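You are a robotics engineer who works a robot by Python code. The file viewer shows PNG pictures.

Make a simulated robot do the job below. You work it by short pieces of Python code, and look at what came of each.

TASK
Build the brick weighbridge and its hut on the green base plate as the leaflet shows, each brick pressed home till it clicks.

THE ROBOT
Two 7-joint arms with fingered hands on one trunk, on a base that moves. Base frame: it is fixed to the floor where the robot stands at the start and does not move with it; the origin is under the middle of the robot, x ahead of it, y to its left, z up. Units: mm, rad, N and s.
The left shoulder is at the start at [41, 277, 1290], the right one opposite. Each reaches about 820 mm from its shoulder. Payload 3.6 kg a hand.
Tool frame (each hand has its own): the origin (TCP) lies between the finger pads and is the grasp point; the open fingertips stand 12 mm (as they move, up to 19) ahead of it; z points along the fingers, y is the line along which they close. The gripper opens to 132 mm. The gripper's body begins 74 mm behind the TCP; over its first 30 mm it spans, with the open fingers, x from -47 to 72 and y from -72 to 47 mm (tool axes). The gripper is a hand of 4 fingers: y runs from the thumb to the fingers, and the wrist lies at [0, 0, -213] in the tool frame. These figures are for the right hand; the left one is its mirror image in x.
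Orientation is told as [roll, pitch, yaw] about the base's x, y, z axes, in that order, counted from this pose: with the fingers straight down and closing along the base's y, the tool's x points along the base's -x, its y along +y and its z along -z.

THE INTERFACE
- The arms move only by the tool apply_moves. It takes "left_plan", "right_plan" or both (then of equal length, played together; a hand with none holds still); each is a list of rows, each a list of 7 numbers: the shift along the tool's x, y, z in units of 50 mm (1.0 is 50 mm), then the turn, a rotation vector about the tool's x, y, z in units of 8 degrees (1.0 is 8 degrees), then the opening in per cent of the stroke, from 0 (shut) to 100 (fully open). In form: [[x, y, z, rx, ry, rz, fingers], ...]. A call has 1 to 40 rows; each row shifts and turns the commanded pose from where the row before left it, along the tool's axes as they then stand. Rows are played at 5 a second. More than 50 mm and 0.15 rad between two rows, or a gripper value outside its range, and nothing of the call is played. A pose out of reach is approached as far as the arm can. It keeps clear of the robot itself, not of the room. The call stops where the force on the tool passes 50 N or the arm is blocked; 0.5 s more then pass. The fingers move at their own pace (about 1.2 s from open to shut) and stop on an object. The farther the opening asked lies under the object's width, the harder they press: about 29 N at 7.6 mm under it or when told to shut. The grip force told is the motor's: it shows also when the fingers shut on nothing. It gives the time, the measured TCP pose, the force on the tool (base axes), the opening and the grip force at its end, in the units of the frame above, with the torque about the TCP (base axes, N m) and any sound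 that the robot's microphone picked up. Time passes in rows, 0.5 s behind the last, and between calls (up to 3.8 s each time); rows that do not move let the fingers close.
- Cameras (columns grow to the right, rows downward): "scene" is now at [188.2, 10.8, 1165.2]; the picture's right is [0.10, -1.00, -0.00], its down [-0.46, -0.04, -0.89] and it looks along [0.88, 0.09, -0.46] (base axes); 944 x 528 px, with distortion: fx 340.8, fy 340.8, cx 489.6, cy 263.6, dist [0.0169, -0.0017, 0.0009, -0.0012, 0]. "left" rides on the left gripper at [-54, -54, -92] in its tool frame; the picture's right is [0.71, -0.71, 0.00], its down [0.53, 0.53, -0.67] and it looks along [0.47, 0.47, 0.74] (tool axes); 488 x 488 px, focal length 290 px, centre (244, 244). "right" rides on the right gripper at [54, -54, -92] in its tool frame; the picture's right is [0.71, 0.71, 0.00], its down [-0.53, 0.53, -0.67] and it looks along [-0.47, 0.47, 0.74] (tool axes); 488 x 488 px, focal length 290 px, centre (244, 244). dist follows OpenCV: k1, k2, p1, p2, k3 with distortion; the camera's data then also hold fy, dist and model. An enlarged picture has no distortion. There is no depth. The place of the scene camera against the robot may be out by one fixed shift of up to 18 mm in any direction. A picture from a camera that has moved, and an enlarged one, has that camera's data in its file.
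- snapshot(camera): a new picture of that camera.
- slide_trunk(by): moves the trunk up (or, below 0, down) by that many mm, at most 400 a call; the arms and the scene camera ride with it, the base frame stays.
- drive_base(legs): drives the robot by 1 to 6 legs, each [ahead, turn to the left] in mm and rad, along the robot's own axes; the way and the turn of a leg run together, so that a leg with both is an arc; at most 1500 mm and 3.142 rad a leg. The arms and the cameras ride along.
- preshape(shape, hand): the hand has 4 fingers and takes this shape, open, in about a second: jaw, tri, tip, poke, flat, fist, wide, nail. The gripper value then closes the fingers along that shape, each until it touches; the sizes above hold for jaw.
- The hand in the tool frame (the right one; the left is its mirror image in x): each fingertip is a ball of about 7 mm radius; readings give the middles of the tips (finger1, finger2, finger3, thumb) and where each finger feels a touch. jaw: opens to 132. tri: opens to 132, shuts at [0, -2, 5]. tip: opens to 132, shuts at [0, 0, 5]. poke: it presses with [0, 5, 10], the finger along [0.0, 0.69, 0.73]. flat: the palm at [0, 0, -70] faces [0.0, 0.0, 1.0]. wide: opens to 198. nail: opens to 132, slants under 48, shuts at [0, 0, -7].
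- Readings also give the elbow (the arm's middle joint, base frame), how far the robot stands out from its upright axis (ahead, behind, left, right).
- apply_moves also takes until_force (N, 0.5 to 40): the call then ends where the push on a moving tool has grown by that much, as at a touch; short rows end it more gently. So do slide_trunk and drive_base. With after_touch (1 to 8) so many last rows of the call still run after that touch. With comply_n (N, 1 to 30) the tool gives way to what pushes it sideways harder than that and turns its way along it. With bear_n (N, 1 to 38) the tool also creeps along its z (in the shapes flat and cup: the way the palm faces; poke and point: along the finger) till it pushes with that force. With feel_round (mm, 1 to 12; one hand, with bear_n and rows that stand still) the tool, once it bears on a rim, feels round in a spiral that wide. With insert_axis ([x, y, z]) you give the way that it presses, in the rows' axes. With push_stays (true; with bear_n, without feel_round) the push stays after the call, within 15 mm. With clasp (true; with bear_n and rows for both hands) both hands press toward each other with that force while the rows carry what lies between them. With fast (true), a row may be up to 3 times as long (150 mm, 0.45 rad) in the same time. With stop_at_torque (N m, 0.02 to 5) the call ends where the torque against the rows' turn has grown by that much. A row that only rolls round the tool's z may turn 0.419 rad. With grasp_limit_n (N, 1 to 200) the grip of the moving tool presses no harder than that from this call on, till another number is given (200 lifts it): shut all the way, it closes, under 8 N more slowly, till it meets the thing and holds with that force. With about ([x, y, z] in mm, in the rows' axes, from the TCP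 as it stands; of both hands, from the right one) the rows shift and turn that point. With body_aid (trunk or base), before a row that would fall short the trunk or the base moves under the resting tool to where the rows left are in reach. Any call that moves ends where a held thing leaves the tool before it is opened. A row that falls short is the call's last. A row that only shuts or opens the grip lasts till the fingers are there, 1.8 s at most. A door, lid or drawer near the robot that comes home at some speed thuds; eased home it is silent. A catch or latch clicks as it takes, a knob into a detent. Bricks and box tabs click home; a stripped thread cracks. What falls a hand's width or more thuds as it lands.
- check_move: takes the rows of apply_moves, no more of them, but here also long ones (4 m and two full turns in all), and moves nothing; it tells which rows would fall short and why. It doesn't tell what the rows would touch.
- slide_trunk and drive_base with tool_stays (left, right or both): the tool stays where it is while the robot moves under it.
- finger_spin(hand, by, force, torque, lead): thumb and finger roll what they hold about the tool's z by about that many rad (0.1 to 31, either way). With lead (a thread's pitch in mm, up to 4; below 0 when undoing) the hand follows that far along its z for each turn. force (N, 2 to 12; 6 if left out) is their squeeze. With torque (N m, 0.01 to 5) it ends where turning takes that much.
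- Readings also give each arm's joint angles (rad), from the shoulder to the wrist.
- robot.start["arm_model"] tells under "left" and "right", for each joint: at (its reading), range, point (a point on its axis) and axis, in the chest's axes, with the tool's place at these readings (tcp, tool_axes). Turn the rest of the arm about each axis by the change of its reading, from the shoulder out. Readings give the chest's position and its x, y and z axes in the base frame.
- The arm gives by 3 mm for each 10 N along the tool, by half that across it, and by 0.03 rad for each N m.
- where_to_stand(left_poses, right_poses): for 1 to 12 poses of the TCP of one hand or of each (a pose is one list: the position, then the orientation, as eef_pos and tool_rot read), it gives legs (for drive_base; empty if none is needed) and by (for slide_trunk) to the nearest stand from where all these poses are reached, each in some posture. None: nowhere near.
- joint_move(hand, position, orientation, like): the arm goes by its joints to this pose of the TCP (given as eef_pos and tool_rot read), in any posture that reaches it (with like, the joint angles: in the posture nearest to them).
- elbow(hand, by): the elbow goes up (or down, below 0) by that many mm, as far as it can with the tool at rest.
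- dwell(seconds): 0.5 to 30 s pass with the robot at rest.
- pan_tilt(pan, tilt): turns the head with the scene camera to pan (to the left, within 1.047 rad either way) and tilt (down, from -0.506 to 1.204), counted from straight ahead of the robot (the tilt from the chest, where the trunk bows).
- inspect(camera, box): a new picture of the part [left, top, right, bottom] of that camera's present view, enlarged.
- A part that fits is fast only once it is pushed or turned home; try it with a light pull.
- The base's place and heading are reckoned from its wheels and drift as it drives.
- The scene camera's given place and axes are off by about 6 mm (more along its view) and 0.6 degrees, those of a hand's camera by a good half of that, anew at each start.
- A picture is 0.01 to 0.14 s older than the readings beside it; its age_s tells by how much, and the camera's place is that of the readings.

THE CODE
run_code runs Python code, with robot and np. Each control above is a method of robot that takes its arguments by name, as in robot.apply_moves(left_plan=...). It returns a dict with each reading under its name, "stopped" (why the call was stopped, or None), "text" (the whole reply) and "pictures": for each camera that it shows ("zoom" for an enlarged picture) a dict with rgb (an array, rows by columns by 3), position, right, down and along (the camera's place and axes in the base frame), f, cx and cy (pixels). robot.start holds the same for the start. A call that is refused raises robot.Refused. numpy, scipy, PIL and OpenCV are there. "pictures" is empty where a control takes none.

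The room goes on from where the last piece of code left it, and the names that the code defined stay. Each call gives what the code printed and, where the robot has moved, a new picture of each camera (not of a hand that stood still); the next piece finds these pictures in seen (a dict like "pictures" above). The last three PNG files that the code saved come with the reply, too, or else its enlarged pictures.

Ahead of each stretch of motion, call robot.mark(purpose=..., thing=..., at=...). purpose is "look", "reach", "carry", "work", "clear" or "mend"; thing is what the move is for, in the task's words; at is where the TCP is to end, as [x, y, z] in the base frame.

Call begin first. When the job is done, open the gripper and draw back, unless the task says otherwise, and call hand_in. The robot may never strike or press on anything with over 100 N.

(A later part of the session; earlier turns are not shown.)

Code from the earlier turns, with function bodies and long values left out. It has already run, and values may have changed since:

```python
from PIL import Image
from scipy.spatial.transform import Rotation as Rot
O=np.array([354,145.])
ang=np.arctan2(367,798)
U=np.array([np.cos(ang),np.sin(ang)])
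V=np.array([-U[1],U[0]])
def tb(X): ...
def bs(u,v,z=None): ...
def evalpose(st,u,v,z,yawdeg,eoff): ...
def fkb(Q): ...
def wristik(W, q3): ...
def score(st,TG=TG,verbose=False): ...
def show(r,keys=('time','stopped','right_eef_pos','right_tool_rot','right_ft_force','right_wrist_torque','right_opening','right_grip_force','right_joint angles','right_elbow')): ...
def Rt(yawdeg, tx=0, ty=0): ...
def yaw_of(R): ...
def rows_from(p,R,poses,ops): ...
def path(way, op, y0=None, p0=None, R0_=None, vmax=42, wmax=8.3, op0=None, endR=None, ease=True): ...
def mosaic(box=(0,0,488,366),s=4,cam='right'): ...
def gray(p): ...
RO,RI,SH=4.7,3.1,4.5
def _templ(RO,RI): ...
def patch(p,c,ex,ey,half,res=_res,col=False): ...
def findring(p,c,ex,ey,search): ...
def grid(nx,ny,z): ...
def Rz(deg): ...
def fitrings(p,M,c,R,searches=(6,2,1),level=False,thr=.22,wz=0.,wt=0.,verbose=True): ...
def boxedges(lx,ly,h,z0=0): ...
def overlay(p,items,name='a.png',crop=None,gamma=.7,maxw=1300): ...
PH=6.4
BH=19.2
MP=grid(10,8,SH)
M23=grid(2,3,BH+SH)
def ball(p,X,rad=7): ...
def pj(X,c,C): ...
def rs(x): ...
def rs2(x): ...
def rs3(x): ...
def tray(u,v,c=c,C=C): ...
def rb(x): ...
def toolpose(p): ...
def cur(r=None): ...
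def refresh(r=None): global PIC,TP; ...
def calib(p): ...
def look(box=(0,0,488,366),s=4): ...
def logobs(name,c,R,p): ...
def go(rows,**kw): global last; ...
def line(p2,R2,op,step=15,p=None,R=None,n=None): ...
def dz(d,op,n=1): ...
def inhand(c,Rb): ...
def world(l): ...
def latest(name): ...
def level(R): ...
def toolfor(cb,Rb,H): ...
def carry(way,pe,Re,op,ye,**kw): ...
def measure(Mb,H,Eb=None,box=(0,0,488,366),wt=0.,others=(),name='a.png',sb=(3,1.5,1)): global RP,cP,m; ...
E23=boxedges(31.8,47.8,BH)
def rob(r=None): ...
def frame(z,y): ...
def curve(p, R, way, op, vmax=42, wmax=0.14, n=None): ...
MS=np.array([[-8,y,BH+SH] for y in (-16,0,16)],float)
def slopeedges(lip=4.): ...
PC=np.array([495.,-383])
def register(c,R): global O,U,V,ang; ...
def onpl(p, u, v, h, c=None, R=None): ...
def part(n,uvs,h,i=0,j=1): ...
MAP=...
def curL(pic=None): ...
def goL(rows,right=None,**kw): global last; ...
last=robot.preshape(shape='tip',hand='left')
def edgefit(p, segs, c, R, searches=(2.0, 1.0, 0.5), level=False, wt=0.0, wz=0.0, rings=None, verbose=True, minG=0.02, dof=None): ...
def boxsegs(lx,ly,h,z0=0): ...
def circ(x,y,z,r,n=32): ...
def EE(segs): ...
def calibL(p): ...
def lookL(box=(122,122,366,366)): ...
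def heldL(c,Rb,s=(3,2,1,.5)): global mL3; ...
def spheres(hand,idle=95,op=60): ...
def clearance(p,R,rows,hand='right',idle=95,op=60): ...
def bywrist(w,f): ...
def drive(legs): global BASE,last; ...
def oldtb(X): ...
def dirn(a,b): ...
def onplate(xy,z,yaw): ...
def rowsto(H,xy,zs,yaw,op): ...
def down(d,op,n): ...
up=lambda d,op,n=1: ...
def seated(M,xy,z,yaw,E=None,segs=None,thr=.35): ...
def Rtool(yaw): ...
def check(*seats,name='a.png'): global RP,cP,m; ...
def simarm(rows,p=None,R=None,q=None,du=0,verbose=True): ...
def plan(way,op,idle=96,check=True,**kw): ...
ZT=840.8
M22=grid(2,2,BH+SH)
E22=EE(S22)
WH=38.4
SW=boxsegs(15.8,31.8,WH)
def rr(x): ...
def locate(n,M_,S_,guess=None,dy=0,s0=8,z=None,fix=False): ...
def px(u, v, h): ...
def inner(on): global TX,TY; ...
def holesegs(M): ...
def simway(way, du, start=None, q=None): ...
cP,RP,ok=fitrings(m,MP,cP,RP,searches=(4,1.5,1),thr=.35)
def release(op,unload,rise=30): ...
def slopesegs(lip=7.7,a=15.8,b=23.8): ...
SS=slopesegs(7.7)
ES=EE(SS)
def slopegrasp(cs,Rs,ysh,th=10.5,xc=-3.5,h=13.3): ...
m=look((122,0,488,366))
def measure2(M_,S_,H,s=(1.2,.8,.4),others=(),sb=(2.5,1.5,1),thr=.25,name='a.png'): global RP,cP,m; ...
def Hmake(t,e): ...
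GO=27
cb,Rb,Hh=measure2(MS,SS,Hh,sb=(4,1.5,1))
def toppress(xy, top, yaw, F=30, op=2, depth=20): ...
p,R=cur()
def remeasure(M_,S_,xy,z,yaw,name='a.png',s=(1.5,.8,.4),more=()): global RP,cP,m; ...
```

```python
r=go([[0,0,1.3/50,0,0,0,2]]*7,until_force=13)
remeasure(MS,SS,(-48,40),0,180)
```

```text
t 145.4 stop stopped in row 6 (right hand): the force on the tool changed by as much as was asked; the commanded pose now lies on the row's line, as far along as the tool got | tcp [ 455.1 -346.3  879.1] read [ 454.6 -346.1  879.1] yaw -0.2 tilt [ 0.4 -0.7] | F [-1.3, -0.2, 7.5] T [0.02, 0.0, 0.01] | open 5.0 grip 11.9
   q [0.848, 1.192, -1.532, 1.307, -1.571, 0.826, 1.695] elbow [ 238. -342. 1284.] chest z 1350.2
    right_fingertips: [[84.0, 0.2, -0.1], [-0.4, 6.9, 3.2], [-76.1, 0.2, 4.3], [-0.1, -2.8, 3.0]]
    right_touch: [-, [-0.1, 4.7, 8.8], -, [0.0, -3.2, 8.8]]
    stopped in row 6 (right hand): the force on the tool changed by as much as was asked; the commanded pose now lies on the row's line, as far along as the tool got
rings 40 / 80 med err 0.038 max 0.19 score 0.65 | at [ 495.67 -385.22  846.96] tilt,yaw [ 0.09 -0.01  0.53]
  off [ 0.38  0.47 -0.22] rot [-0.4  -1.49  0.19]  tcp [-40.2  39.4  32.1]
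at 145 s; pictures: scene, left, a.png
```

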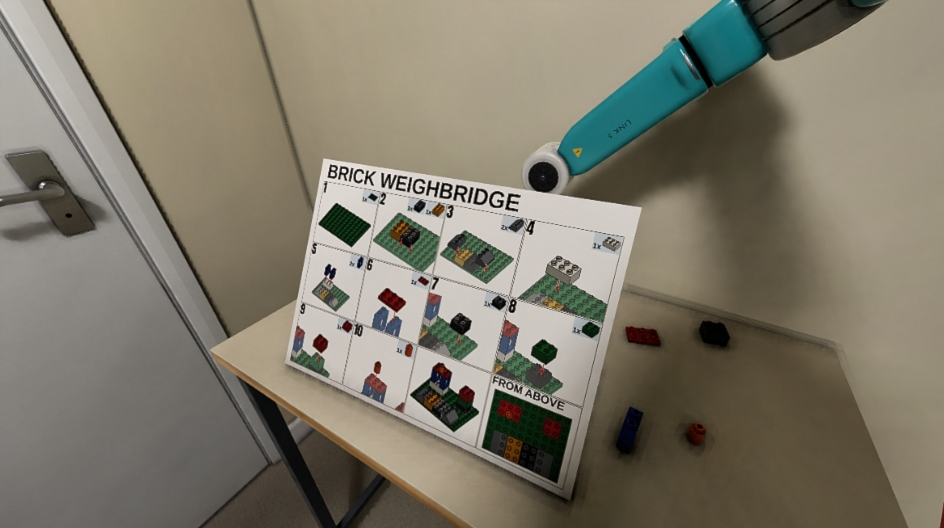

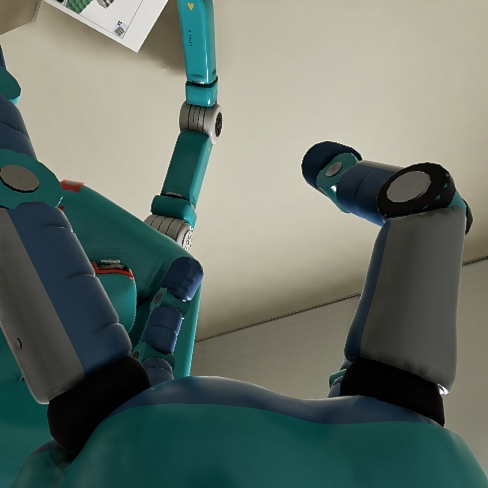

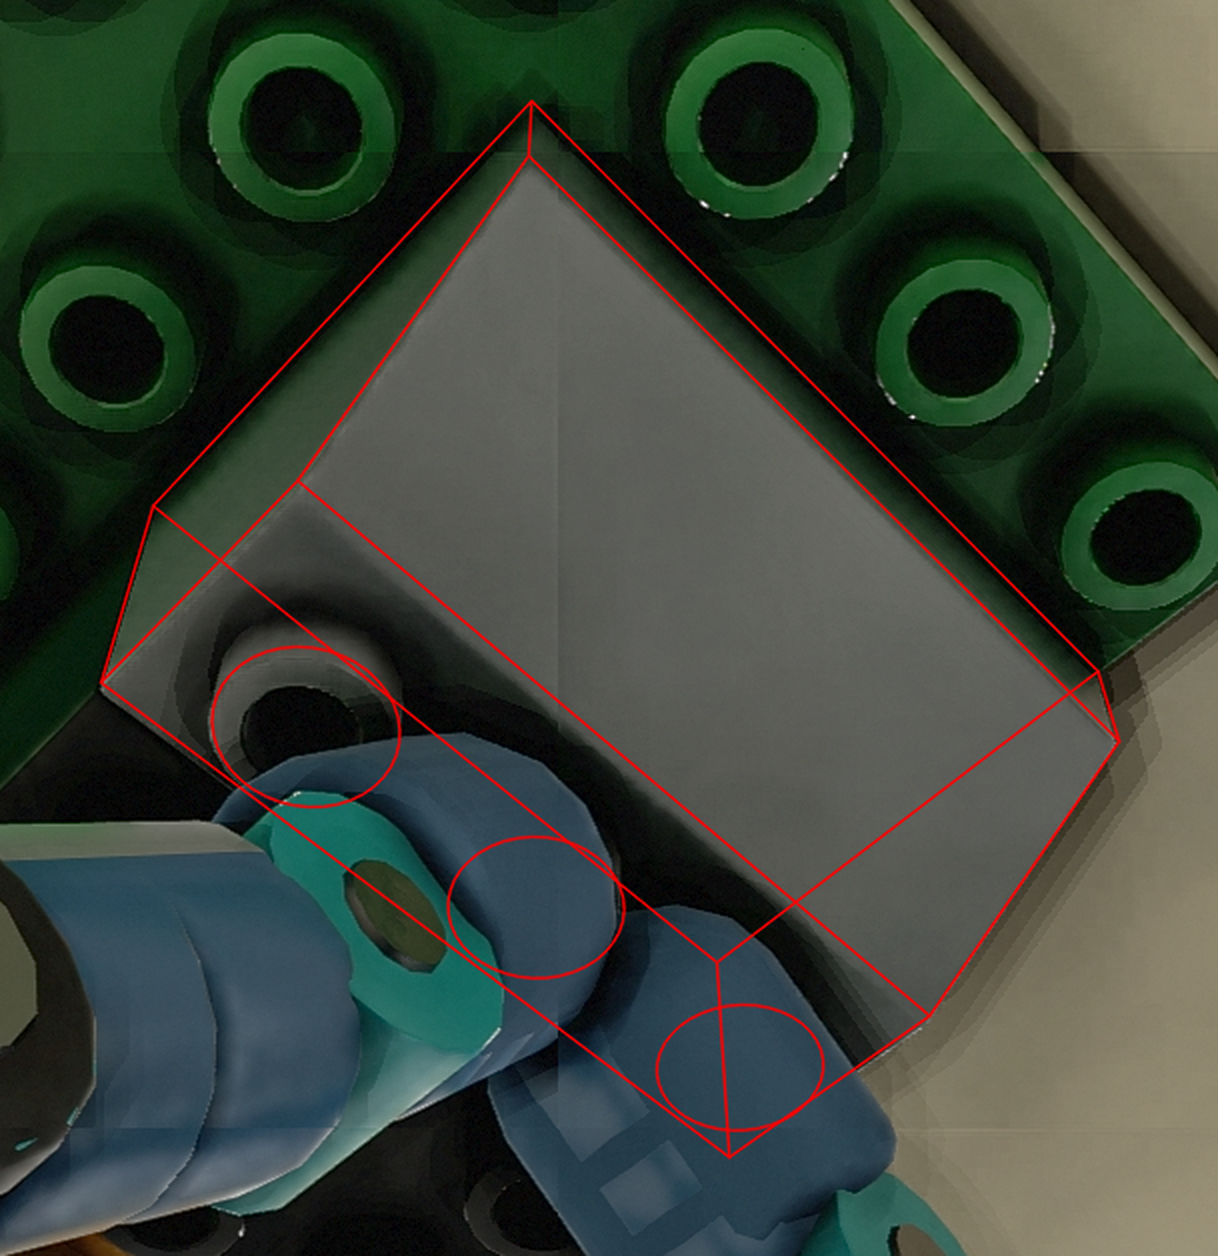

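```python
r=go([[0,0,-2/50,0,0,0,12],[0,0,-5/50,0,0,0,12]])
r=toppress((-50.5,40),20,0,F=30,depth=24)
remeasure(MS,SS,(-48,40),0,180)
```

```text
t 146.3 stop None | tcp [ 455.6 -345.7  883. ] read [ 454.  -346.5  882. ] yaw -0.1 tilt [ 0.2 -0.7] | F [0.3, 0.3, 0.2] T [-0.02, 0.02, 0.04] | open 14.1 grip 0.0
   q [0.853, 1.203, -1.531, 1.325, -1.573, 0.831, 1.702] elbow [ 236. -341. 1288.] chest z 1348.7
    right_fingertips: [[92.9, -0.3, -6.1], [-0.2, 14.1, 5.7], [-93.8, 0.0, -8.0], [0.1, -14.2, 4.9]]
    right_touch: [-, [0.9, 13.0, 12.6], -, [0.1, -13.8, 12.9]]
t 150.3 stop stopped in row 17 (right hand): the force on the tool changed by as much as was asked; the commanded pose now lies on the row's line, as far along as the tool got | tcp [ 447.  -347.3  880.2] read [ 445.7 -347.8  880.3] yaw 0.4 tilt [ 0.2 -0.1] | F [-2.3, 0.0, 11.4] T [-0.03, -0.02, 0.0] | open 0.1 grip 0.1
   q [0.838, 1.21, -1.529, 1.328, -1.571, 0.831, 1.686] elbow [ 230. -343. 1288.] chest z 1348.2
    right_fingertips: [[97.1, -0.3, -9.9], [-0.5, 9.2, 6.1], [-95.6, -0.2, -8.7], [-0.3, -9.2, 6.6]]
    right_touch: [-, [-2.7, 8.4, 13.4], -, [-2.6, -10.8, 14.1]]
    heard: click
    stopped in row 17 (right hand): the force on the tool changed by as much as was asked; the commanded pose now lies on the row's line, as far along as the tool got
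rings 37 / 80 med err 0.053 max 0.17 score 0.66 | at [ 497.12 -388.04  847.34] tilt,yaw [ 0.05 -0.09  1.28]
  off [0.87 0.27 0.66] rot [-0.94  5.96  0.75]  tcp [-49.1  41.9  32.9]
at 150 s; pictures: scene, right, left, a.png
```

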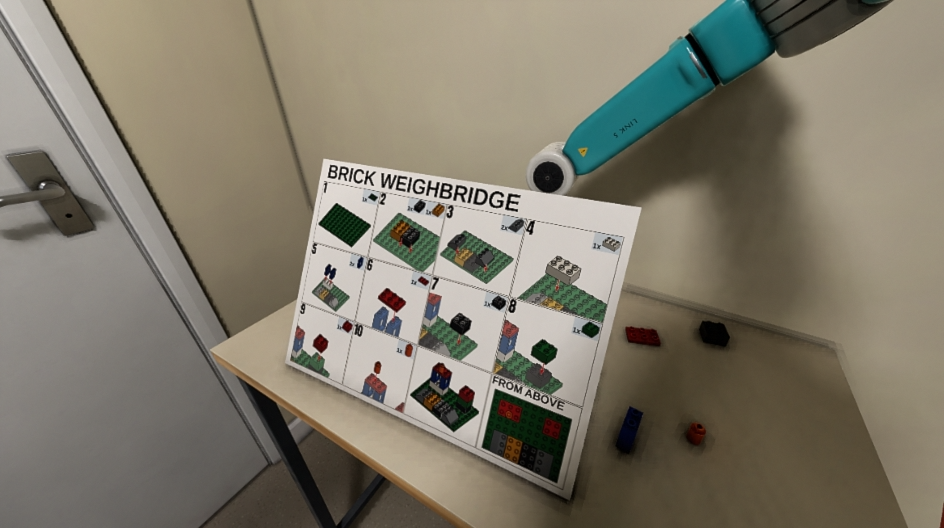

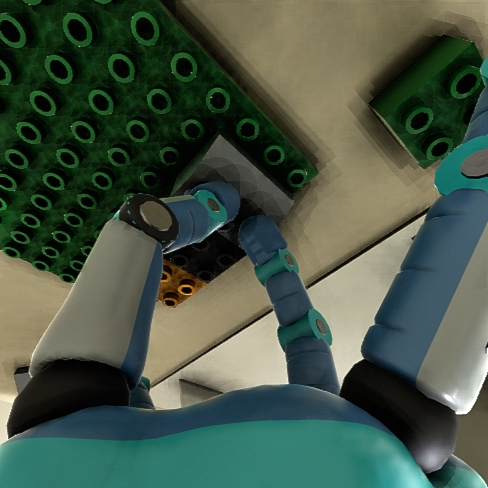

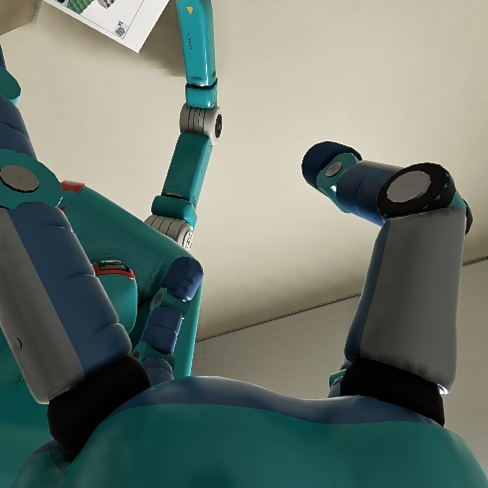

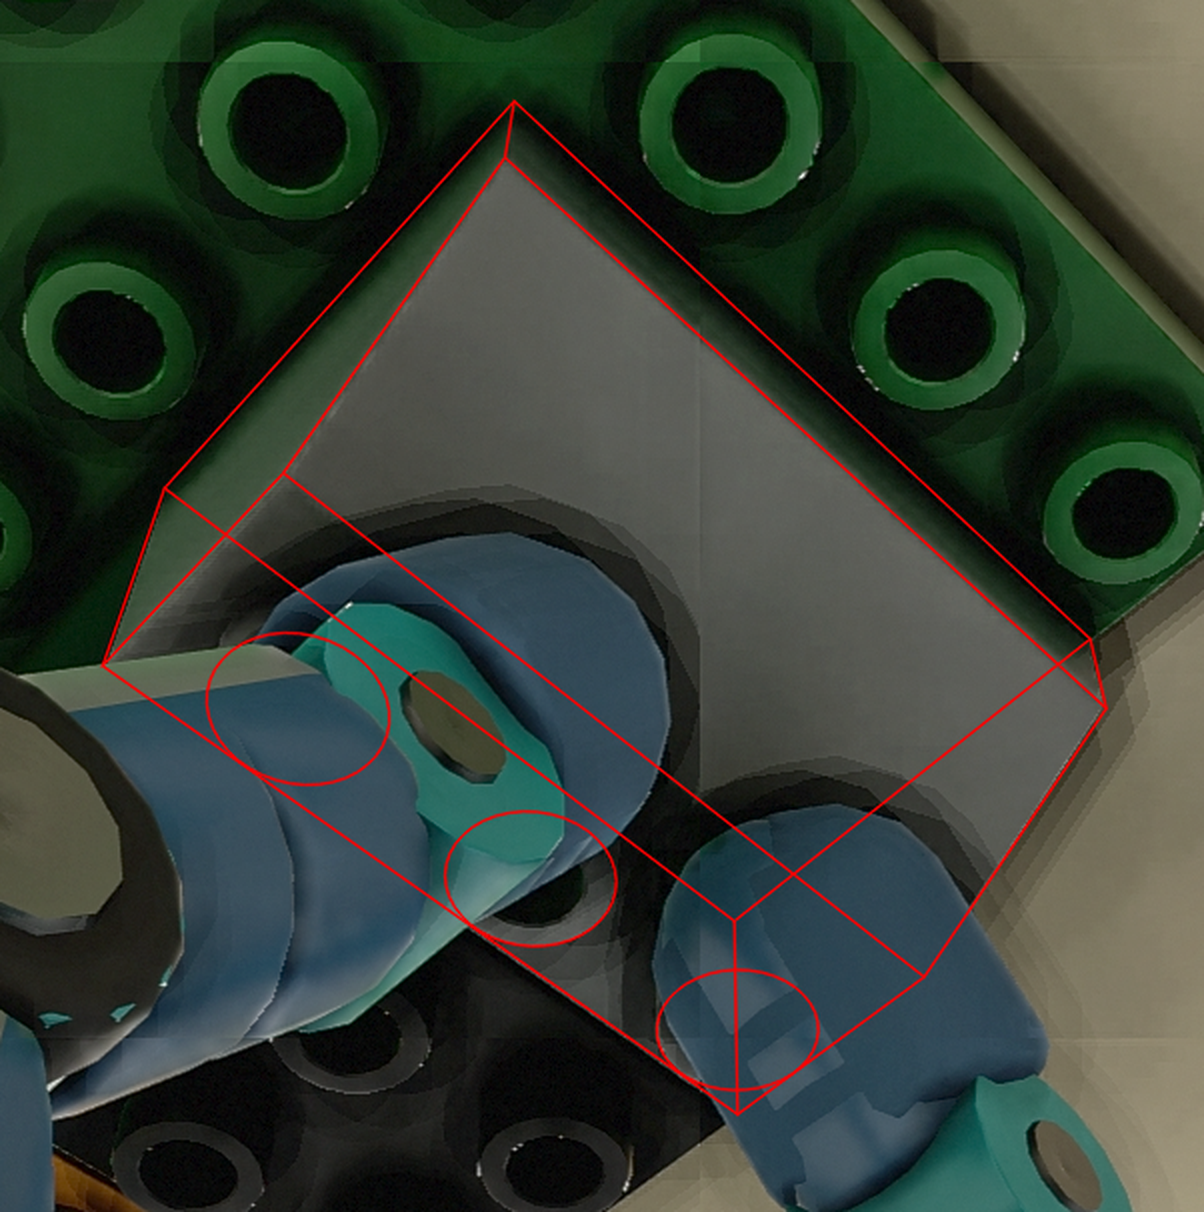

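```python
robot.mark(purpose='clear',thing='grey slope (right ramp)',at=list(bs(470,-345,925)))
rows=plan([[447,-347,905,3],[470,-345,930,20]],47,check=False)
r=go(rows)
check((MS,(-48,40),0,180,ES,SS),(M23,(-16,40),0,0,E23),(M23,(16,40),0,0,E23))
PY=0
def plate_here():
    global PC,PY
    PC=tb(cP)[:2];PY=np.degrees(np.arctan2(RP[1,0],RP[0,0])-ang);print('plate at',np.round(PC,1),round(PY,2))
def register(c,R):
    global O,ang,U,V
    a0=ang;old=tb(c)
    ang=np.arctan2(R[1,0],R[0,0])-np.radians(PY);U=np.array([np.cos(ang),np.sin(ang)]);V=np.array([-U[1],U[0]]);O=c[:2]-PC[0]*U-PC[1]*V
    print('map moved by',np.round(old[:2]-PC,1),round(np.degrees(ang-a0),2),'robot at',np.round(tb(last['robot x, y, heading'][:2])),round(np.degrees(last['robot x, y, heading'][2]-ang),1))
plate_here()
for du in (190,230):
    print(du)
    q=simway([[700,-345,915,55],[720,-365,856,59.5]],du,(470+du,-345-du*.18,930,20))
    q=simway([[700,-355,930,80],[580,-345,920,170],[578,-348,860,180]],du,(720,-365,856,59.5),q)
    q=simway([[640,-335,930,130],[657,-327,858,118]],du,(578,-348,860,180),q)
    q=simway([[640,-340,930,130],[537,-420,920,180],[537,-420,865,180]],du,(657,-327,858,118),q)
```

```text
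4 rows; clear of leaflet 86 (row 0 ) of wall 48 (row 3 )
sim: err 0.0 arm-leaflet 85 elbow-wall 80 min|q6| 0.86 margin 1.04 end q [ 0.93  1.25 -1.5   1.37 -1.54  0.94  1.35] elbow [ 235. -345. 1312.]
t 151.5 stop None | tcp [ 467.7 -345.   924.9] read [ 466.9 -344.6  924.6] yaw 20.1 tilt [-0.7  0. ] | F [-1.0, 0.2, 0.6] T [-0.03, 0.02, -0.02] | open 63.2 grip 0.1
   q [0.913, 1.255, -1.494, 1.379, -1.536, 0.935, 1.34] elbow [ 231. -347. 1312.] chest z 1349.9
    right_fingertips: [[97.1, -0.3, -9.9], [-0.7, 37.6, 5.1], [-95.6, -0.2, -8.7], [0.2, -37.9, 5.1]]
rings 37 / 80 med err 0.061 max 0.2 score 0.67 | at [ 496.21 -388.01  847.01] tilt,yaw [0.22 0.02 1.23]
  seat (-48, 40) rings 3 off [-0.11  0.53 -0.8 ] rot [-0.27 -1.03  0.08]
  seat (-16, 40) rings 6 off [-0.1  -0.18  0.24] rot [-0.32  0.05 -0.2 ]
  seat (16, 40) rings 4 off [-0.04 -0.1   0.01] rot [-0.35 -0.01 -0.09]
  tcp on plate [-27.6  43.9  77.7]
plate at [ 496.2 -388. ] 1.23
190
sim: err 0.0 arm-leaflet 97 elbow-wall 50 min|q6| 0.94 margin 0.8 end q [ 0.9   0.87 -1.46  0.83 -1.48  0.94  0.46] elbow [ 489. -318. 1237.]
sim: err 0.0 arm-leaflet 99 elbow-wall 32 min|q6| 0.71 margin 0.78 end q [ 0.8   1.28 -1.63  1.56 -1.75  0.71 -1.2 ] elbow [ 396. -387. 1295.]
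sim: err 0.0 arm-leaflet 83 elbow-wall 37 min|q6| 0.74 margin 0.87 end q [ 0.86  1.08 -1.54  1.33 -1.67  0.84 -0.2 ] elbow [ 445. -359. 1266.]
sim: err 0.0 arm-leaflet 86 elbow-wall 25 min|q6| 0.64 margin 0.89 end q [ 0.7   1.38 -1.59  1.45 -1.55  0.64 -1.53] elbow [ 362. -398. 1308.]
230
sim: err 0.0 arm-leaflet 110 elbow-wall 42 min|q6| 0.87 margin 1.04 end q [ 0.86  1.01 -1.51  1.11 -1.55  0.87  0.62] elbow [ 499. -355. 1255.]
sim: err 0.0 arm-leaflet 102 elbow-wall 20 min|q6| 0.64 margin 0.66 end q [ 0.79  1.35 -1.71  1.69 -1.87  0.64 -1.08] elbow [ 419. -402. 1309.]
sim: err 0.0 arm-leaflet 87 elbow-wall 23 min|q6| 0.67 margin 0.73 end q [ 0.83  1.17 -1.59  1.5  -1.77  0.79 -0.08] elbow [ 463. -381. 1279.]
sim: err 0.0 arm-leaflet 89 elbow-wall 16 min|q6| 0.55 margin 0.76 end q [ 0.71  1.46 -1.69  1.57 -1.62  0.55 -1.44] elbow [ 385. -410. 1324.]
at 151 s; pictures: scene, right, left, a.png
```

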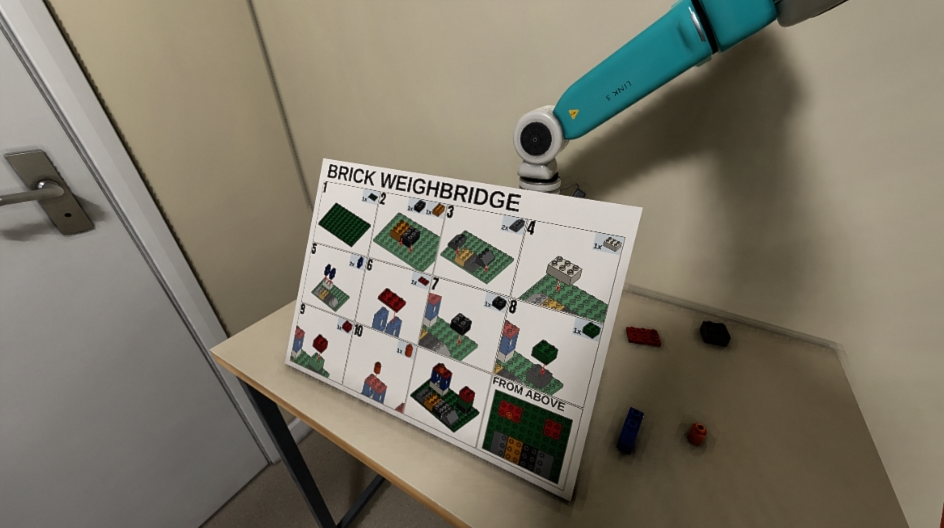

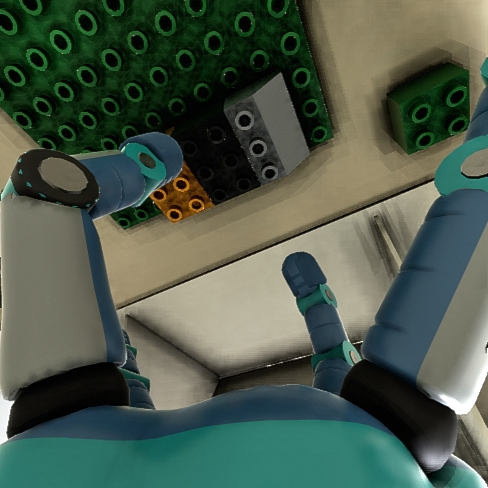

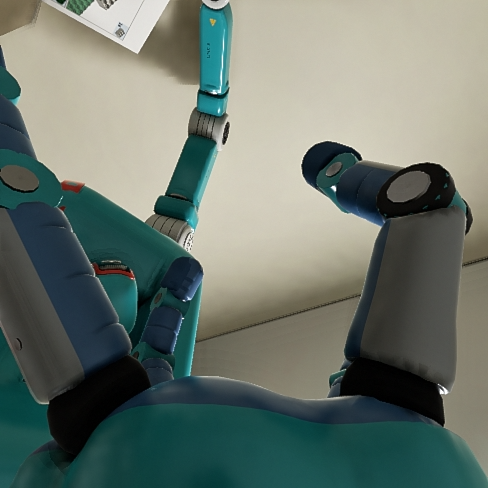

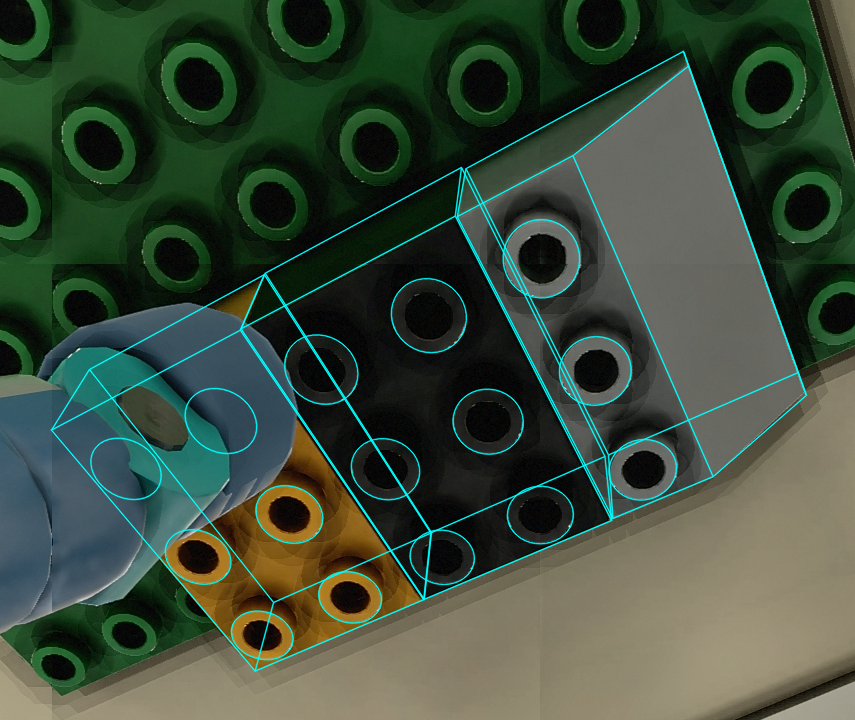

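```python
g=px(438,120,23.7);print('green',g)
for y in (0,15,30):
    c,R,ok=fitrings(m,M22,bs(*g,ZT),Rz(y),searches=(5,2,1),level=True,wz=.3)
MAP['green']=tuple(tb(c)[:2])+(np.degrees(np.arctan2(R[1,0],R[0,0])-ang),)
robot.mark(purpose='reach',thing='grey slope (far)',at=list(bs(741,-330,859)))
drive([[185,0]])
rows=plan([[705,-350,922,45],[739,-334,897,59.5]],47,endR=Rt(59.5,0,-10.5),vmax=30)
r=go(rows)
m=look()
u,v,y=MAP['slopeF'];cs,Rs=bs(u,v,ZT),Rz(y)
overlay(m,[(cs,Rs,MS,ES,(0,255,255))],maxw=1000)
```

```text
green [ 366.907 -321.067]
rings 4 / 4 med err 0.037 max 0.05 score 0.58 | at [ 365.94 -320.76  840.83] tilt,yaw [-0.01 -0.    4.07]
rings 4 / 4 med err 0.037 max 0.05 score 0.58 | at [ 365.94 -320.76  840.83] tilt,yaw [-0.01 -0.    4.07]
rings 4 / 4 med err 0.037 max 0.05 score 0.58 | at [ 365.94 -320.76  840.83] tilt,yaw [-0.01 -0.    4.07]
t 153.3 stop None robot at [322. 188.] -10.2 tcp [ 654. -379.  924.] open 63.2 0.1 elbow [ 421. -380. 1310.]
6 rows; clear of leaflet 127 (row 4 ) of wall 15 (row 0 )
sim: err 0.0 arm-leaflet 117 elbow-wall 49 min|q6| 0.9 margin 0.96 end q [ 0.9   0.98 -1.37  0.99 -1.37  0.93  0.43] elbow [ 474. -339. 1258.]
every row is in reach
t 155.1 stop None | tcp [ 738.5 -332.5  898.3] read [ 736.5 -331.5  896.9] yaw 59.6 tilt [  0.1 -10.6] | F [-0.9, 0.3, -1.0] T [-0.01, 0.03, 0.0] | open 63.2 grip 0.1
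   q [0.894, 0.986, -1.365, 1.019, -1.379, 0.93, 0.44] elbow [ 470. -338. 1260.] chest z 1348.5
    right_fingertips: [[97.1, -0.3, -9.9], [-0.7, 37.6, 5.1], [-95.6, -0.2, -8.7], [0.2, -37.9, 5.1]]
at 155 s; pictures: scene, right, left, a.png
```

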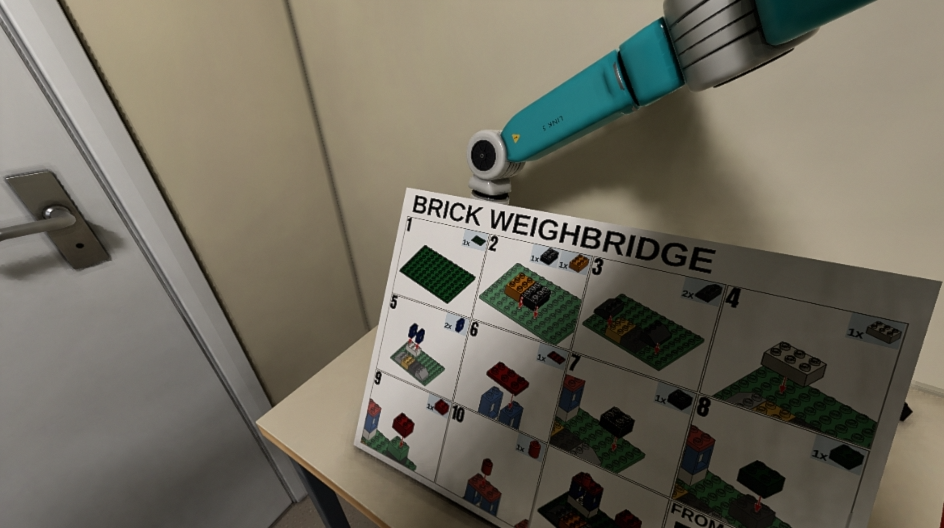

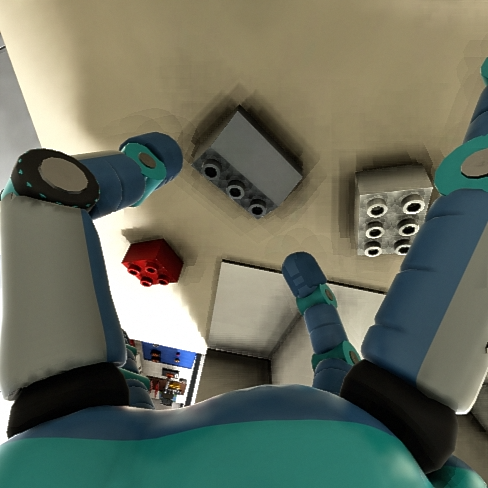

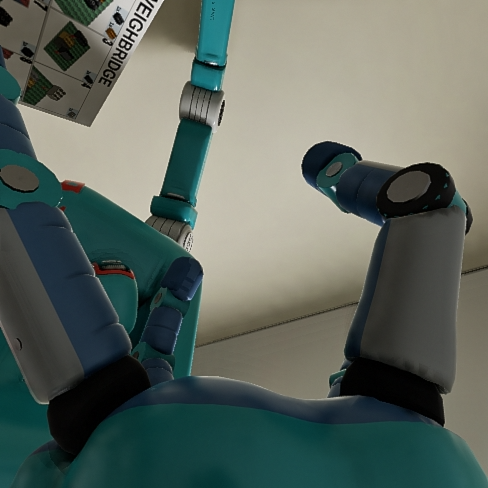

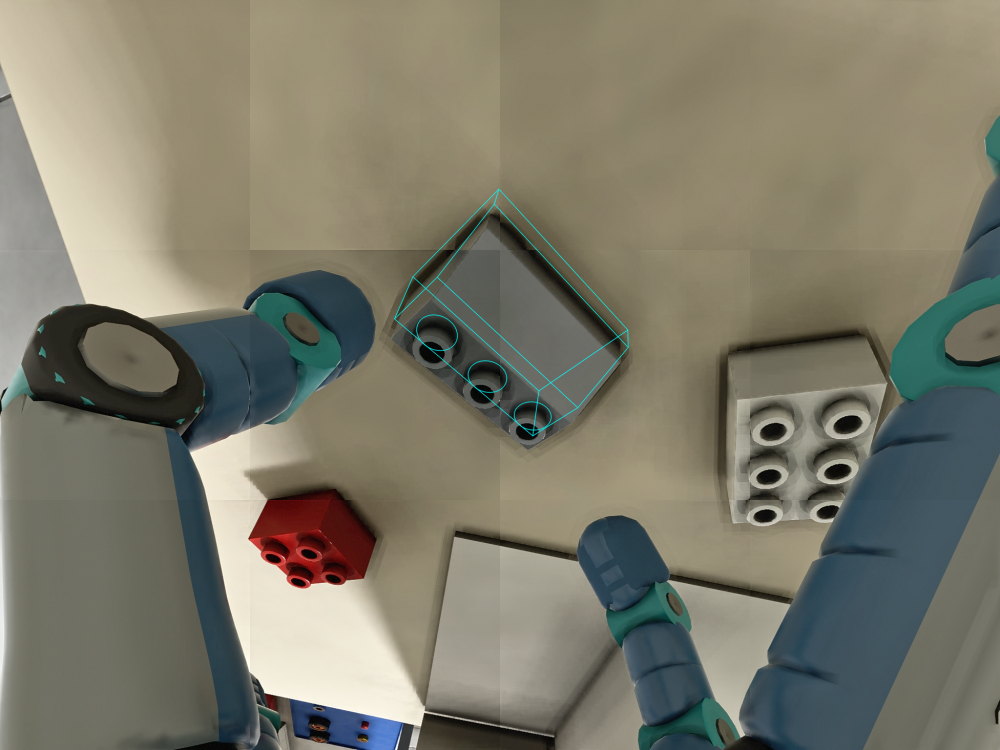

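```python
g=px(236,190,23.7);cs,Rs,ok=fitrings(m,MS,bs(*g,ZT)-Rs@[-8,0,0],Rs,searches=(3,2,1),level=True,wz=.1)
cs,Rs=edgefit(m,SS,cs,Rs,searches=(.8,.4),rings=MS,level=True,minG=.01,wz=.05)
u,v,y=MAP['white'];cw,Rw,_=fitrings(m,M23,bs(u,v,ZT)+(cs-bs(*MAP['slopeF'][:2],cs[2])),Rz(y),searches=(4,2,1),level=True,wz=.1)
g=px(149.5,274.5,23.7);c3,R3,_=fitrings(m,M22,bs(*g,ZT),Rz(30),searches=(4,2,1),level=True,wz=.3)
overlay(m,[(cs,Rs,MS,ES,(0,255,255)),(cw,Rw,M23,E23,(255,0,0)),(c3,R3,M22,E22,(0,255,255))],'b.png',crop='auto')
pg,Rg=slopegrasp(cs,Rs,0,th=11.2,xc=-2,h=13);print(tb(pg))
p,R=cur();rows,_=curve(p,R,[(pg+[0,0,26],Rg),(pg,Rg)],47,vmax=11)
r=go(rows,until_force=4)
GO=31
if r['stopped'] is None:
    r=go([[0,0,0,0,0,0,GO]]*4,grasp_limit_n=12)
m=look((122,122,366,366));cs2,Rs2,_=fitrings(m,MS,cs,Rs,searches=(3,2,1),level=True,wz=.1)
cs2,Rs2=edgefit(m,SS,cs2,Rs2,searches=(1.2,.8,.4),rings=MS,minG=.01);Hh=inhand(cs2,Rs2)
overlay(m,[(cs2,Rs2,MS,ES,(0,255,255))],crop='auto')
```

```text
rings 3 / 3 med err 0.017 max 0.02 score 0.61 | at [ 739.16 -328.9   842.01] tilt,yaw [  -0.    0. -120.]
edges 177 / 296 med 0.09 | at [ 739.11 -328.59  841.69] tilt,yaw [  -0.02    0.   -120.08]
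rings 6 / 6 med err 0.023 max 0.03 score 0.64 | at [ 658.89 -325.14  842.13] tilt,yaw [ 0.01  0.01 29.12]
rings 4 / 4 med err 0.053 max 0.06 score 0.45 | at [ 788.12 -217.73  841.87] tilt,yaw [ 0.02 -0.   34.47]
[ 739.627 -327.707  859.596]
t 157.2 stop None | tcp [ 740.4 -327.9  858.1] read [ 739.3 -327.5  856.8] yaw 60.0 tilt [ -0.2 -11.3] | F [0.1, 0.9, -0.8] T [-0.02, 0.0, 0.01] | open 63.2 grip 0.0
   q [0.85, 0.873, -1.346, 0.843, -1.347, 0.906, 0.326] elbow [ 481. -321. 1230.] chest z 1348.4
    right_fingertips: [[97.1, -0.3, -9.9], [-0.7, 37.6, 5.1], [-95.6, -0.2, -8.7], [0.2, -37.9, 5.1]]
t 159.2 stop None | tcp [ 738.6 -328.4  861. ] read [ 738.6 -329.   860.4] yaw 60.0 tilt [ -0.1 -10.8] | F [0.2, -0.4, 2.2] T [-0.25, 0.03, 0.0] | open 44.7 grip 12.4
   q [0.853, 0.874, -1.351, 0.848, -1.354, 0.908, 0.337] elbow [ 480. -319. 1231.] chest z 1348.5
    right_mean force: [-0.05, -0.33, 0.53]
    right_fingertips: [[87.4, 0.1, -1.4], [0.0, 28.6, 4.6], [-78.8, -1.1, 1.5], [-0.4, -28.4, 5.3]]
    right_touch: [[87.5, 0.6, 3.3], [0.1, 24.1, 5.5], -, [0.3, -24.5, 5.1]]
rings 3 / 3 med err 0.023 max 0.02 score 0.55 | at [ 738.13 -329.87  844.14] tilt,yaw [  -0.02    0.   -120.41]
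edges 178 / 296 med 0.097 | at [ 737.72 -328.64  843.2 ] tilt,yaw [  -0.87   -0.76 -119.55]
in hand [ 3.97  0.63 17.32] rot [  -0.85  -11.57 -179.58]
at 159 s; pictures: scene, right, b.png, a.png
```

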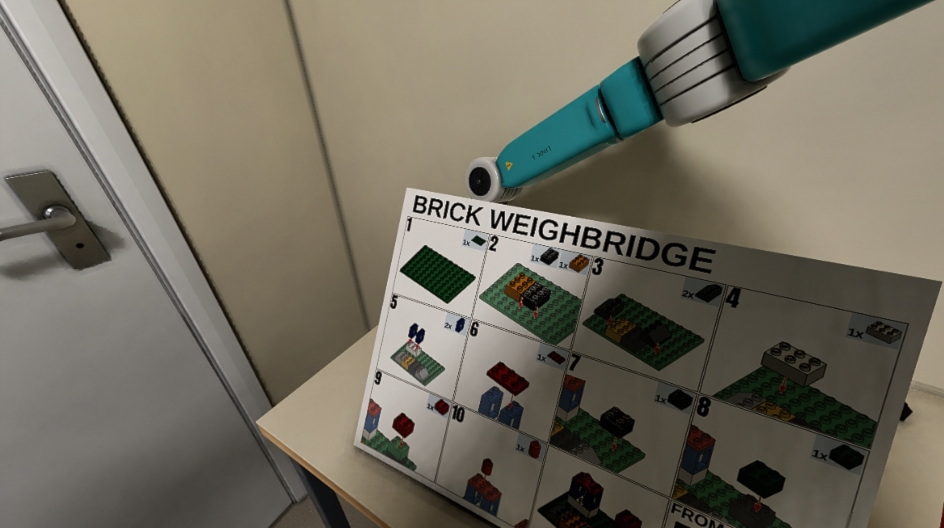

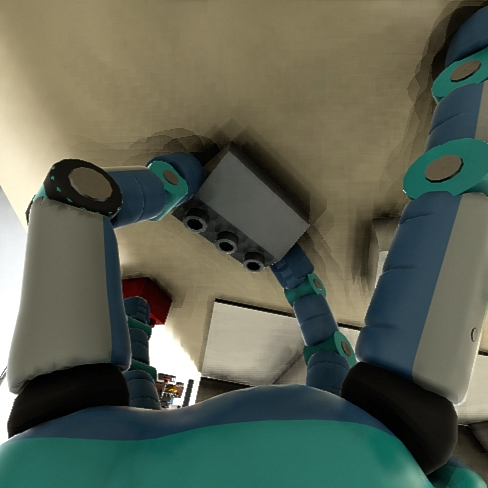

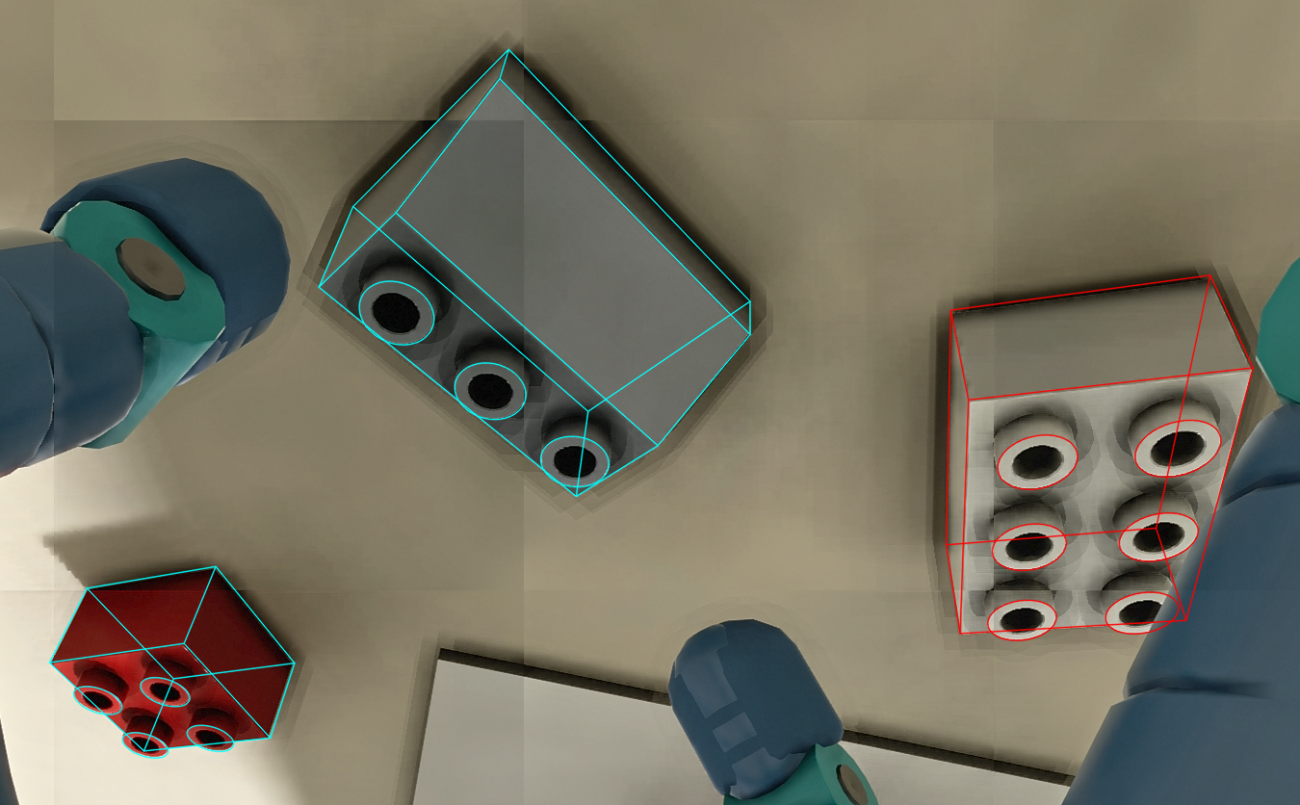

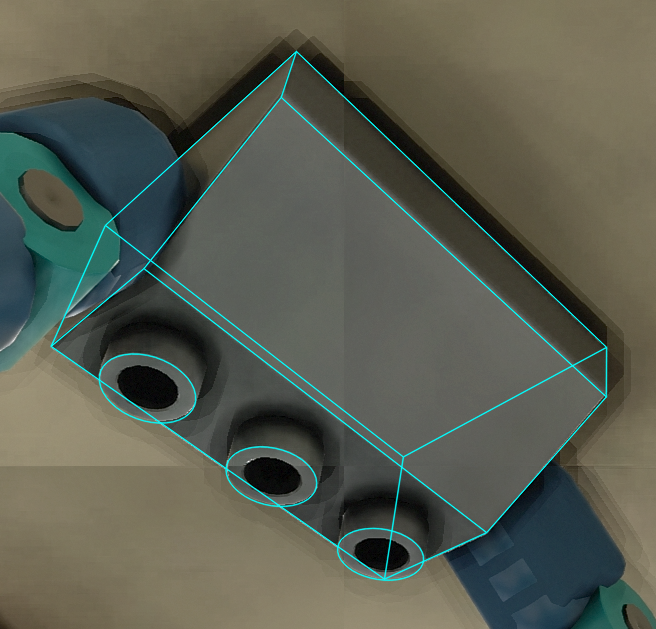

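```python
import types
names=[k for k,v in list(globals().items()) if isinstance(v,types.FunctionType)]
print(names)
print(cur())
print(Hh, GO)
print(MAP)
```

```text
['least_squares', 'camK', 'camR', 'ray', 'onz', 'proj', 'tri', 'tb', 'bs', 'zooms', 'warp', 'pose', 'fk', 'rotm', 'rpy_of', 'studs', 'rep', 'sc', 'ik', 'leafd', 'evalpose', 'fkb', 'wristik', 'score', 'show', 'cur', 'Rt', 'yaw_of', 'rows_from', 'path', 'go', 'mosaic', 'gray', '_templ', 'patch', 'findring', 'grid', 'Rz', 'fitrings', 'boxedges', 'overlay', 'logobs', 'ball', 'pj', 'rs', 'rs2', 'rs3', 'tray', 'rb', 'toolpose', 'refresh', 'calib', 'look', 'line', 'dz', 'inhand', 'world', 'latest', 'level', 'toolfor', 'carry', 'measure', 'rob', 'frame', 'curve', 'slopeedges', 'register', 'onpl', 'part', 'curL', 'goL', 'edgefit', 'boxsegs', 'circ', 'EE', 'calibL', 'lookL', 'heldL', 'spheres', 'clearance', 'bywrist', 'drive', 'oldtb', 'dirn', 'onplate', 'rowsto', 'down', 'up', 'seated', 'Rtool', 'check', 'simarm', 'plan', 'rr', 'locate', 'px', 'inner', 'holesegs', 'simway', 'release', 'slopesegs', 'slopegrasp', 'measure2', 'Hmake', 'toppress', 'remeasure', 'plate_here']
least_squares (fun, x0, jac='2-point', bounds=(-inf, inf), method='trf', ftol=1e-08, xtol=1e-08, gtol=1e-08, x_scale=None, loss='linear', f_scale=1.0, diff_step=None, tr_solver=None, tr_options=None, jac_sparsity=None, max_nfev=None, verbose=0, args=(), kwargs=None, callback=None, workers=None)
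camK (p)
camR (p)
ray (p, u, v)
onz (p, u, v, z)
proj (p, X)
tri (obs)
tb (X)
bs (u, v, z=None)
zooms (cam, boxes)
warp (pics, org, ex, ey, W, H, s)
pose (u, v, z, yaw)
fk (q, hand='right')
rotm (rpy)
rpy_of (R)
studs (p, uvs, h)
rep (n, X, i, j)
sc (u, v)
ik (tp, Rt, q, elb=None, it=60, hand='right')
leafd (X)
evalpose (st, u, v, z, yawdeg, eoff)
fkb (Q)
wristik (W, q3)
score (st, TG={'wb': (475, -335, 858), 'hutL': (523, -408, 935), 'hutlow': (523, -408, 858), 'tow': (427, -408, 858), 'orange': (604, -414, 852), 'white': (635, -322, 852), 'slopeF': (725, -326, 852), 'black23': (130, -300, 852), 'black22': (160, -415, 852), 'win1': (251, -166, 870), 'slopeN': (183, -135, 852), 'round': (180, -207, 852)}, verbose=False)
show (r, keys=('time', 'stopped', 'right_eef_pos', 'right_tool_rot', 'right_ft_force', 'right_wrist_torque', 'right_opening', 'right_grip_force', 'right_joint angles', 'right_elbow'))
cur (r=None)
Rt (yawdeg, tx=0, ty=0)
yaw_of (R)
rows_from (p, R, poses, ops)
path (way, op, y0=None, p0=None, R0_=None, vmax=42, wmax=8.3, op0=None, endR=None, ease=True)
go (rows, **kw)
mosaic (box=(0, 0, 488, 366), s=4, cam='right')
gray (p)
_templ (RO, RI)
patch (p, c, ex, ey, half, res=0.1, col=False)
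findring (p, c, ex, ey, search)
grid (nx, ny, z)
Rz (deg)
fitrings (p, M, c, R, searches=(6, 2, 1), level=False, thr=0.22, wz=0.0, wt=0.0, verbose=True)
boxedges (lx, ly, h, z0=0)
overlay (p, items, name='a.png', crop=None, gamma=0.7, maxw=1300)
logobs (name, c, R, p)
ball (p, X, rad=7)
pj (X, c, C)
rs (x)
rs2 (x)
rs3 (x)
tray (u, v, c=array([ 56.144, -54.47 , -92.   ]), C=array([[ 0.708,  0.706, -0.005],
       [-0.52 ,  0.516, -0.681],
       [-0.478,  0.485,  0.732]]))
rb (x)
toolpose (p)
refresh (r=None)
calib (p)
look (box=(0, 0, 488, 366), s=4)
line (p2, R2, op, step=15, p=None, R=None, n=None)
dz (d, op, n=1)
inhand (c, Rb)
world (l)
latest (name)
level (R)
toolfor (cb, Rb, H)
carry (way, pe, Re, op, ye, **kw)
measure (Mb, H, Eb=None, box=(0, 0, 488, 366), wt=0.0, others=(), name='a.png', sb=(3, 1.5, 1))
rob (r=None)
frame (z, y)
curve (p, R, way, op, vmax=42, wmax=0.14, n=None)
slopeedges (lip=4.0)
register (c, R)
onpl (p, u, v, h, c=None, R=None)
part (n, uvs, h, i=0, j=1)
curL (pic=None)
goL (rows, right=None, **kw)
edgefit (p, segs, c, R, searches=(2.0, 1.0, 0.5), level=False, wt=0.0, wz=0.0, rings=None, verbose=True, minG=0.02, dof=None)
boxsegs (lx, ly, h, z0=0)
circ (x, y, z, r, n=32)
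EE (segs)
calibL (p)
lookL (box=(122, 122, 366, 366))
heldL (c, Rb, s=(3, 2, 1, 0.5))
spheres (hand, idle=95, op=60)
clearance (p, R, rows, hand='right', idle=95, op=60)
bywrist (w, f)
drive (legs)
oldtb (X)
dirn (a, b)
onplate (xy, z, yaw)
rowsto (H, xy, zs, yaw, op)
down (d, op, n)
up (d, op, n=1)
seated (M, xy, z, yaw, E=None, segs=None, thr=0.35)
Rtool (yaw)
check (*seats, name='a.png')
simarm (rows, p=None, R=None, q=None, du=0, verbose=True)
plan (way, op, idle=96, check=True, **kw)
rr (x)
locate (n, M_, S_, guess=None, dy=0, s0=8, z=None, fix=False)
px (u, v, h)
inner (on)
holesegs (M)
simway (way, du, start=None, q=None)
release (op, unload, rise=30)
slopesegs (lip=7.7, a=15.8, b=23.8)
slopegrasp (cs, Rs, ysh, th=10.5, xc=-3.5, h=13.3)
measure2 (M_, S_, H, s=(1.2, 0.8, 0.4), others=(), sb=(2.5, 1.5, 1), thr=0.25, name='a.png')
Hmake (t, e)
remeasure (M_, S_, xy, z, yaw, name='a.png', s=(1.5, 0.8, 0.4), more=())
plate_here ()
(array([1166.356,  152.059,  860.951]), array([[-0.105, -0.994,  0.018],
       [-0.977,  0.106,  0.187],
       [-0.188,  0.002, -0.982]]))
(array([ 3.97 ,  0.63 , 17.315]), array([[ 0.98 , -0.004, -0.201],
       [-0.007, -1.   , -0.013],
       [-0.2  ,  0.014, -0.98 ]])) 31
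{'round': (np.float64(196.67101185846076), np.float64(-219.3927262776769)), 'win1': (266.5, -175.2, 86.2), 'redplate': (np.float64(277.8247479617578), np.float64(-366.5726809724815), np.float64(19.713194316819553)), 'win2': (np.float64(372.8589733392412), np.float64(-408.8130714987413), np.float64(87.62728482981865)), 'green': (np.float64(365.9358578782552), np.float64(-320.7629657142434), np.float64(4.07493160463947)), 'white': (657.3, -326.6, 27.8), 'red': (787.2, -220.5, 30), 'slopeF': (739, -333.5, -120.5), 'slopeN': (np.float64(200.9901911718049), np.float64(-147.46651361312627), -101.5), 'black23': (148, -311, 57), 'black22': (180, -427, 15)}
at 159 s; pictures: none, as the robot has not moved
```

```python
for k in ['M23','M22','MS','MW','MRP','MR']: print(k,globals()[k].tolist())
print(SW)
print(last['text'])
print(tb(cP),np.degrees(np.arctan2(RP[1,0],RP[0,0])-ang),ZT,PH,BH,SH,WH)
```

```text
M23 [[-8.0, -16.0, 23.7], [-8.0, 0.0, 23.7], [-8.0, 16.0, 23.7], [8.0, -16.0, 23.7], [8.0, 0.0, 23.7], [8.0, 16.0, 23.7]]
M22 [[-8.0, -8.0, 23.7], [-8.0, 8.0, 23.7], [8.0, -8.0, 23.7], [8.0, 8.0, 23.7]]
MS [[-8.0, -16.0, 23.7], [-8.0, 0.0, 23.7], [-8.0, 16.0, 23.7]]
MW [[0.0, -8.0, 42.9], [0.0, 8.0, 42.9]]
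MRP [[-16.0, -8.0, 10.9], [-16.0, 8.0, 10.9], [0.0, -8.0, 10.9], [0.0, 8.0, 10.9], [16.0, -8.0, 10.9], [16.0, 8.0, 10.9]]
MR [[0.0, 0.0, 23.7]]
[([(-7.9, -15.9, 0), (7.9, -15.9, 0)], [(0, -1, 0), (0, 0, -1)]), ([(-7.9, -15.9, 38.4), (7.9, -15.9, 38.4)], [(0, -1, 0), (0, 0, 1)]), ([(-7.9, -15.9, 0), (-7.9, -15.9, 38.4)], [(0, -1, 0), (-1, 0, 0)]), ([(7.9, -15.9, 0), (7.9, 15.9, 0)], [(1, 0, 0), (0, 0, -1)]), ([(7.9, -15.9, 38.4), (7.9, 15.9, 38.4)], [(1, 0, 0), (0, 0, 1)]), ([(7.9, -15.9, 0), (7.9, -15.9, 38.4)], [(1, 0, 0), (0, -1, 0)]), ([(7.9, 15.9, 0), (-7.9, 15.9, 0)], [(0, 1, 0), (0, 0, -1)]), ([(7.9, 15.9, 38.4), (-7.9, 15.9, 38.4)], [(0, 1, 0), (0, 0, 1)]), ([(7.9, 15.9, 0), (7.9, 15.9, 38.4)], [(0, 1, 0), (1, 0, 0)]), ([(-7.9, 15.9, 0), (-7.9, -15.9, 0)], [(-1, 0, 0), (0, 0, -1)]), ([(-7.9, 15.9, 38.4), (-7.9, -15.9, 38.4)], [(-1, 0, 0), (0, 0, 1)]), ([(-7.9, 15.9, 0), (-7.9, 15.9, 38.4)], [(-1, 0, 0), (0, 1, 0)])]
time: 159.2
left_eef_pos: [939.7, 667.5, 1231.8]
left_tool_rot: [1.219, 1.563, 3.033]
left_ft_force: [0.3, 0.1, -0.4]
left_mean force: [-0.18, 0.17, 0.09]
left_wrist_torque: [0.03, -0.01, -0.02]
left_opening: 66.3
left_grip_force: 0.1
left_shape: tip
left_fingertips: [[-96.0, 0.0, -9.2], [1.1, 39.9, 4.5], [96.3, 0.4, -9.3], [0.5, -39.2, 4.5]]
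left_joint angles: [0.684, 1.093, -0.84, 1.908, -0.314, 0.719, -0.04]
left_elbow: [637.8, 1016.0, 1253.9]
right_eef_pos: [1166.6, 151.5, 860.4]
right_tool_rot: [-0.002, -0.188, 1.465]
right_ft_force: [0.2, -0.4, 2.2]
right_mean force: [-0.05, -0.33, 0.53]
right_wrist_torque: [-0.25, 0.03, 0.0]
right_opening: 44.7
right_grip_force: 12.4
right_shape: tip
right_fingertips: [[87.4, 0.1, -1.4], [0.0, 28.6, 4.6], [-78.8, -1.1, 1.5], [-0.4, -28.4, 5.3]]
right_touch: [[87.5, 0.6, 3.3], [0.1, 24.1, 5.5], -, [0.3, -24.5, 5.1]]
right_joint angles: [0.853, 0.874, -1.351, 0.848, -1.354, 0.908, 0.337]
right_elbow: [926.3, 56.2, 1230.8]
right joints allow a turn about the tool's z of: [2.793, -3.316]
trunk travel left (down, up): [-626.0, 50.0]
robot x, y, heading: [576.4, 455.3, 0.238]
stands out: [563.0, 259.0, 602.0, 551.0]
chest position: [574.3, 454.7, 1348.5]
chest axes: [[0.971, 0.2392, -0.0013], [-0.2392, 0.971, -0.0001], [0.0012, 0.0004, 1.0]]
head pan, tilt: [-0.848, 0.552]
[ 496.209 -388.007  847.009] 1.2260600988035584 840.8 6.4 19.2 4.5 38.4
at 159 s; pictures: none, as the robot has not moved
```

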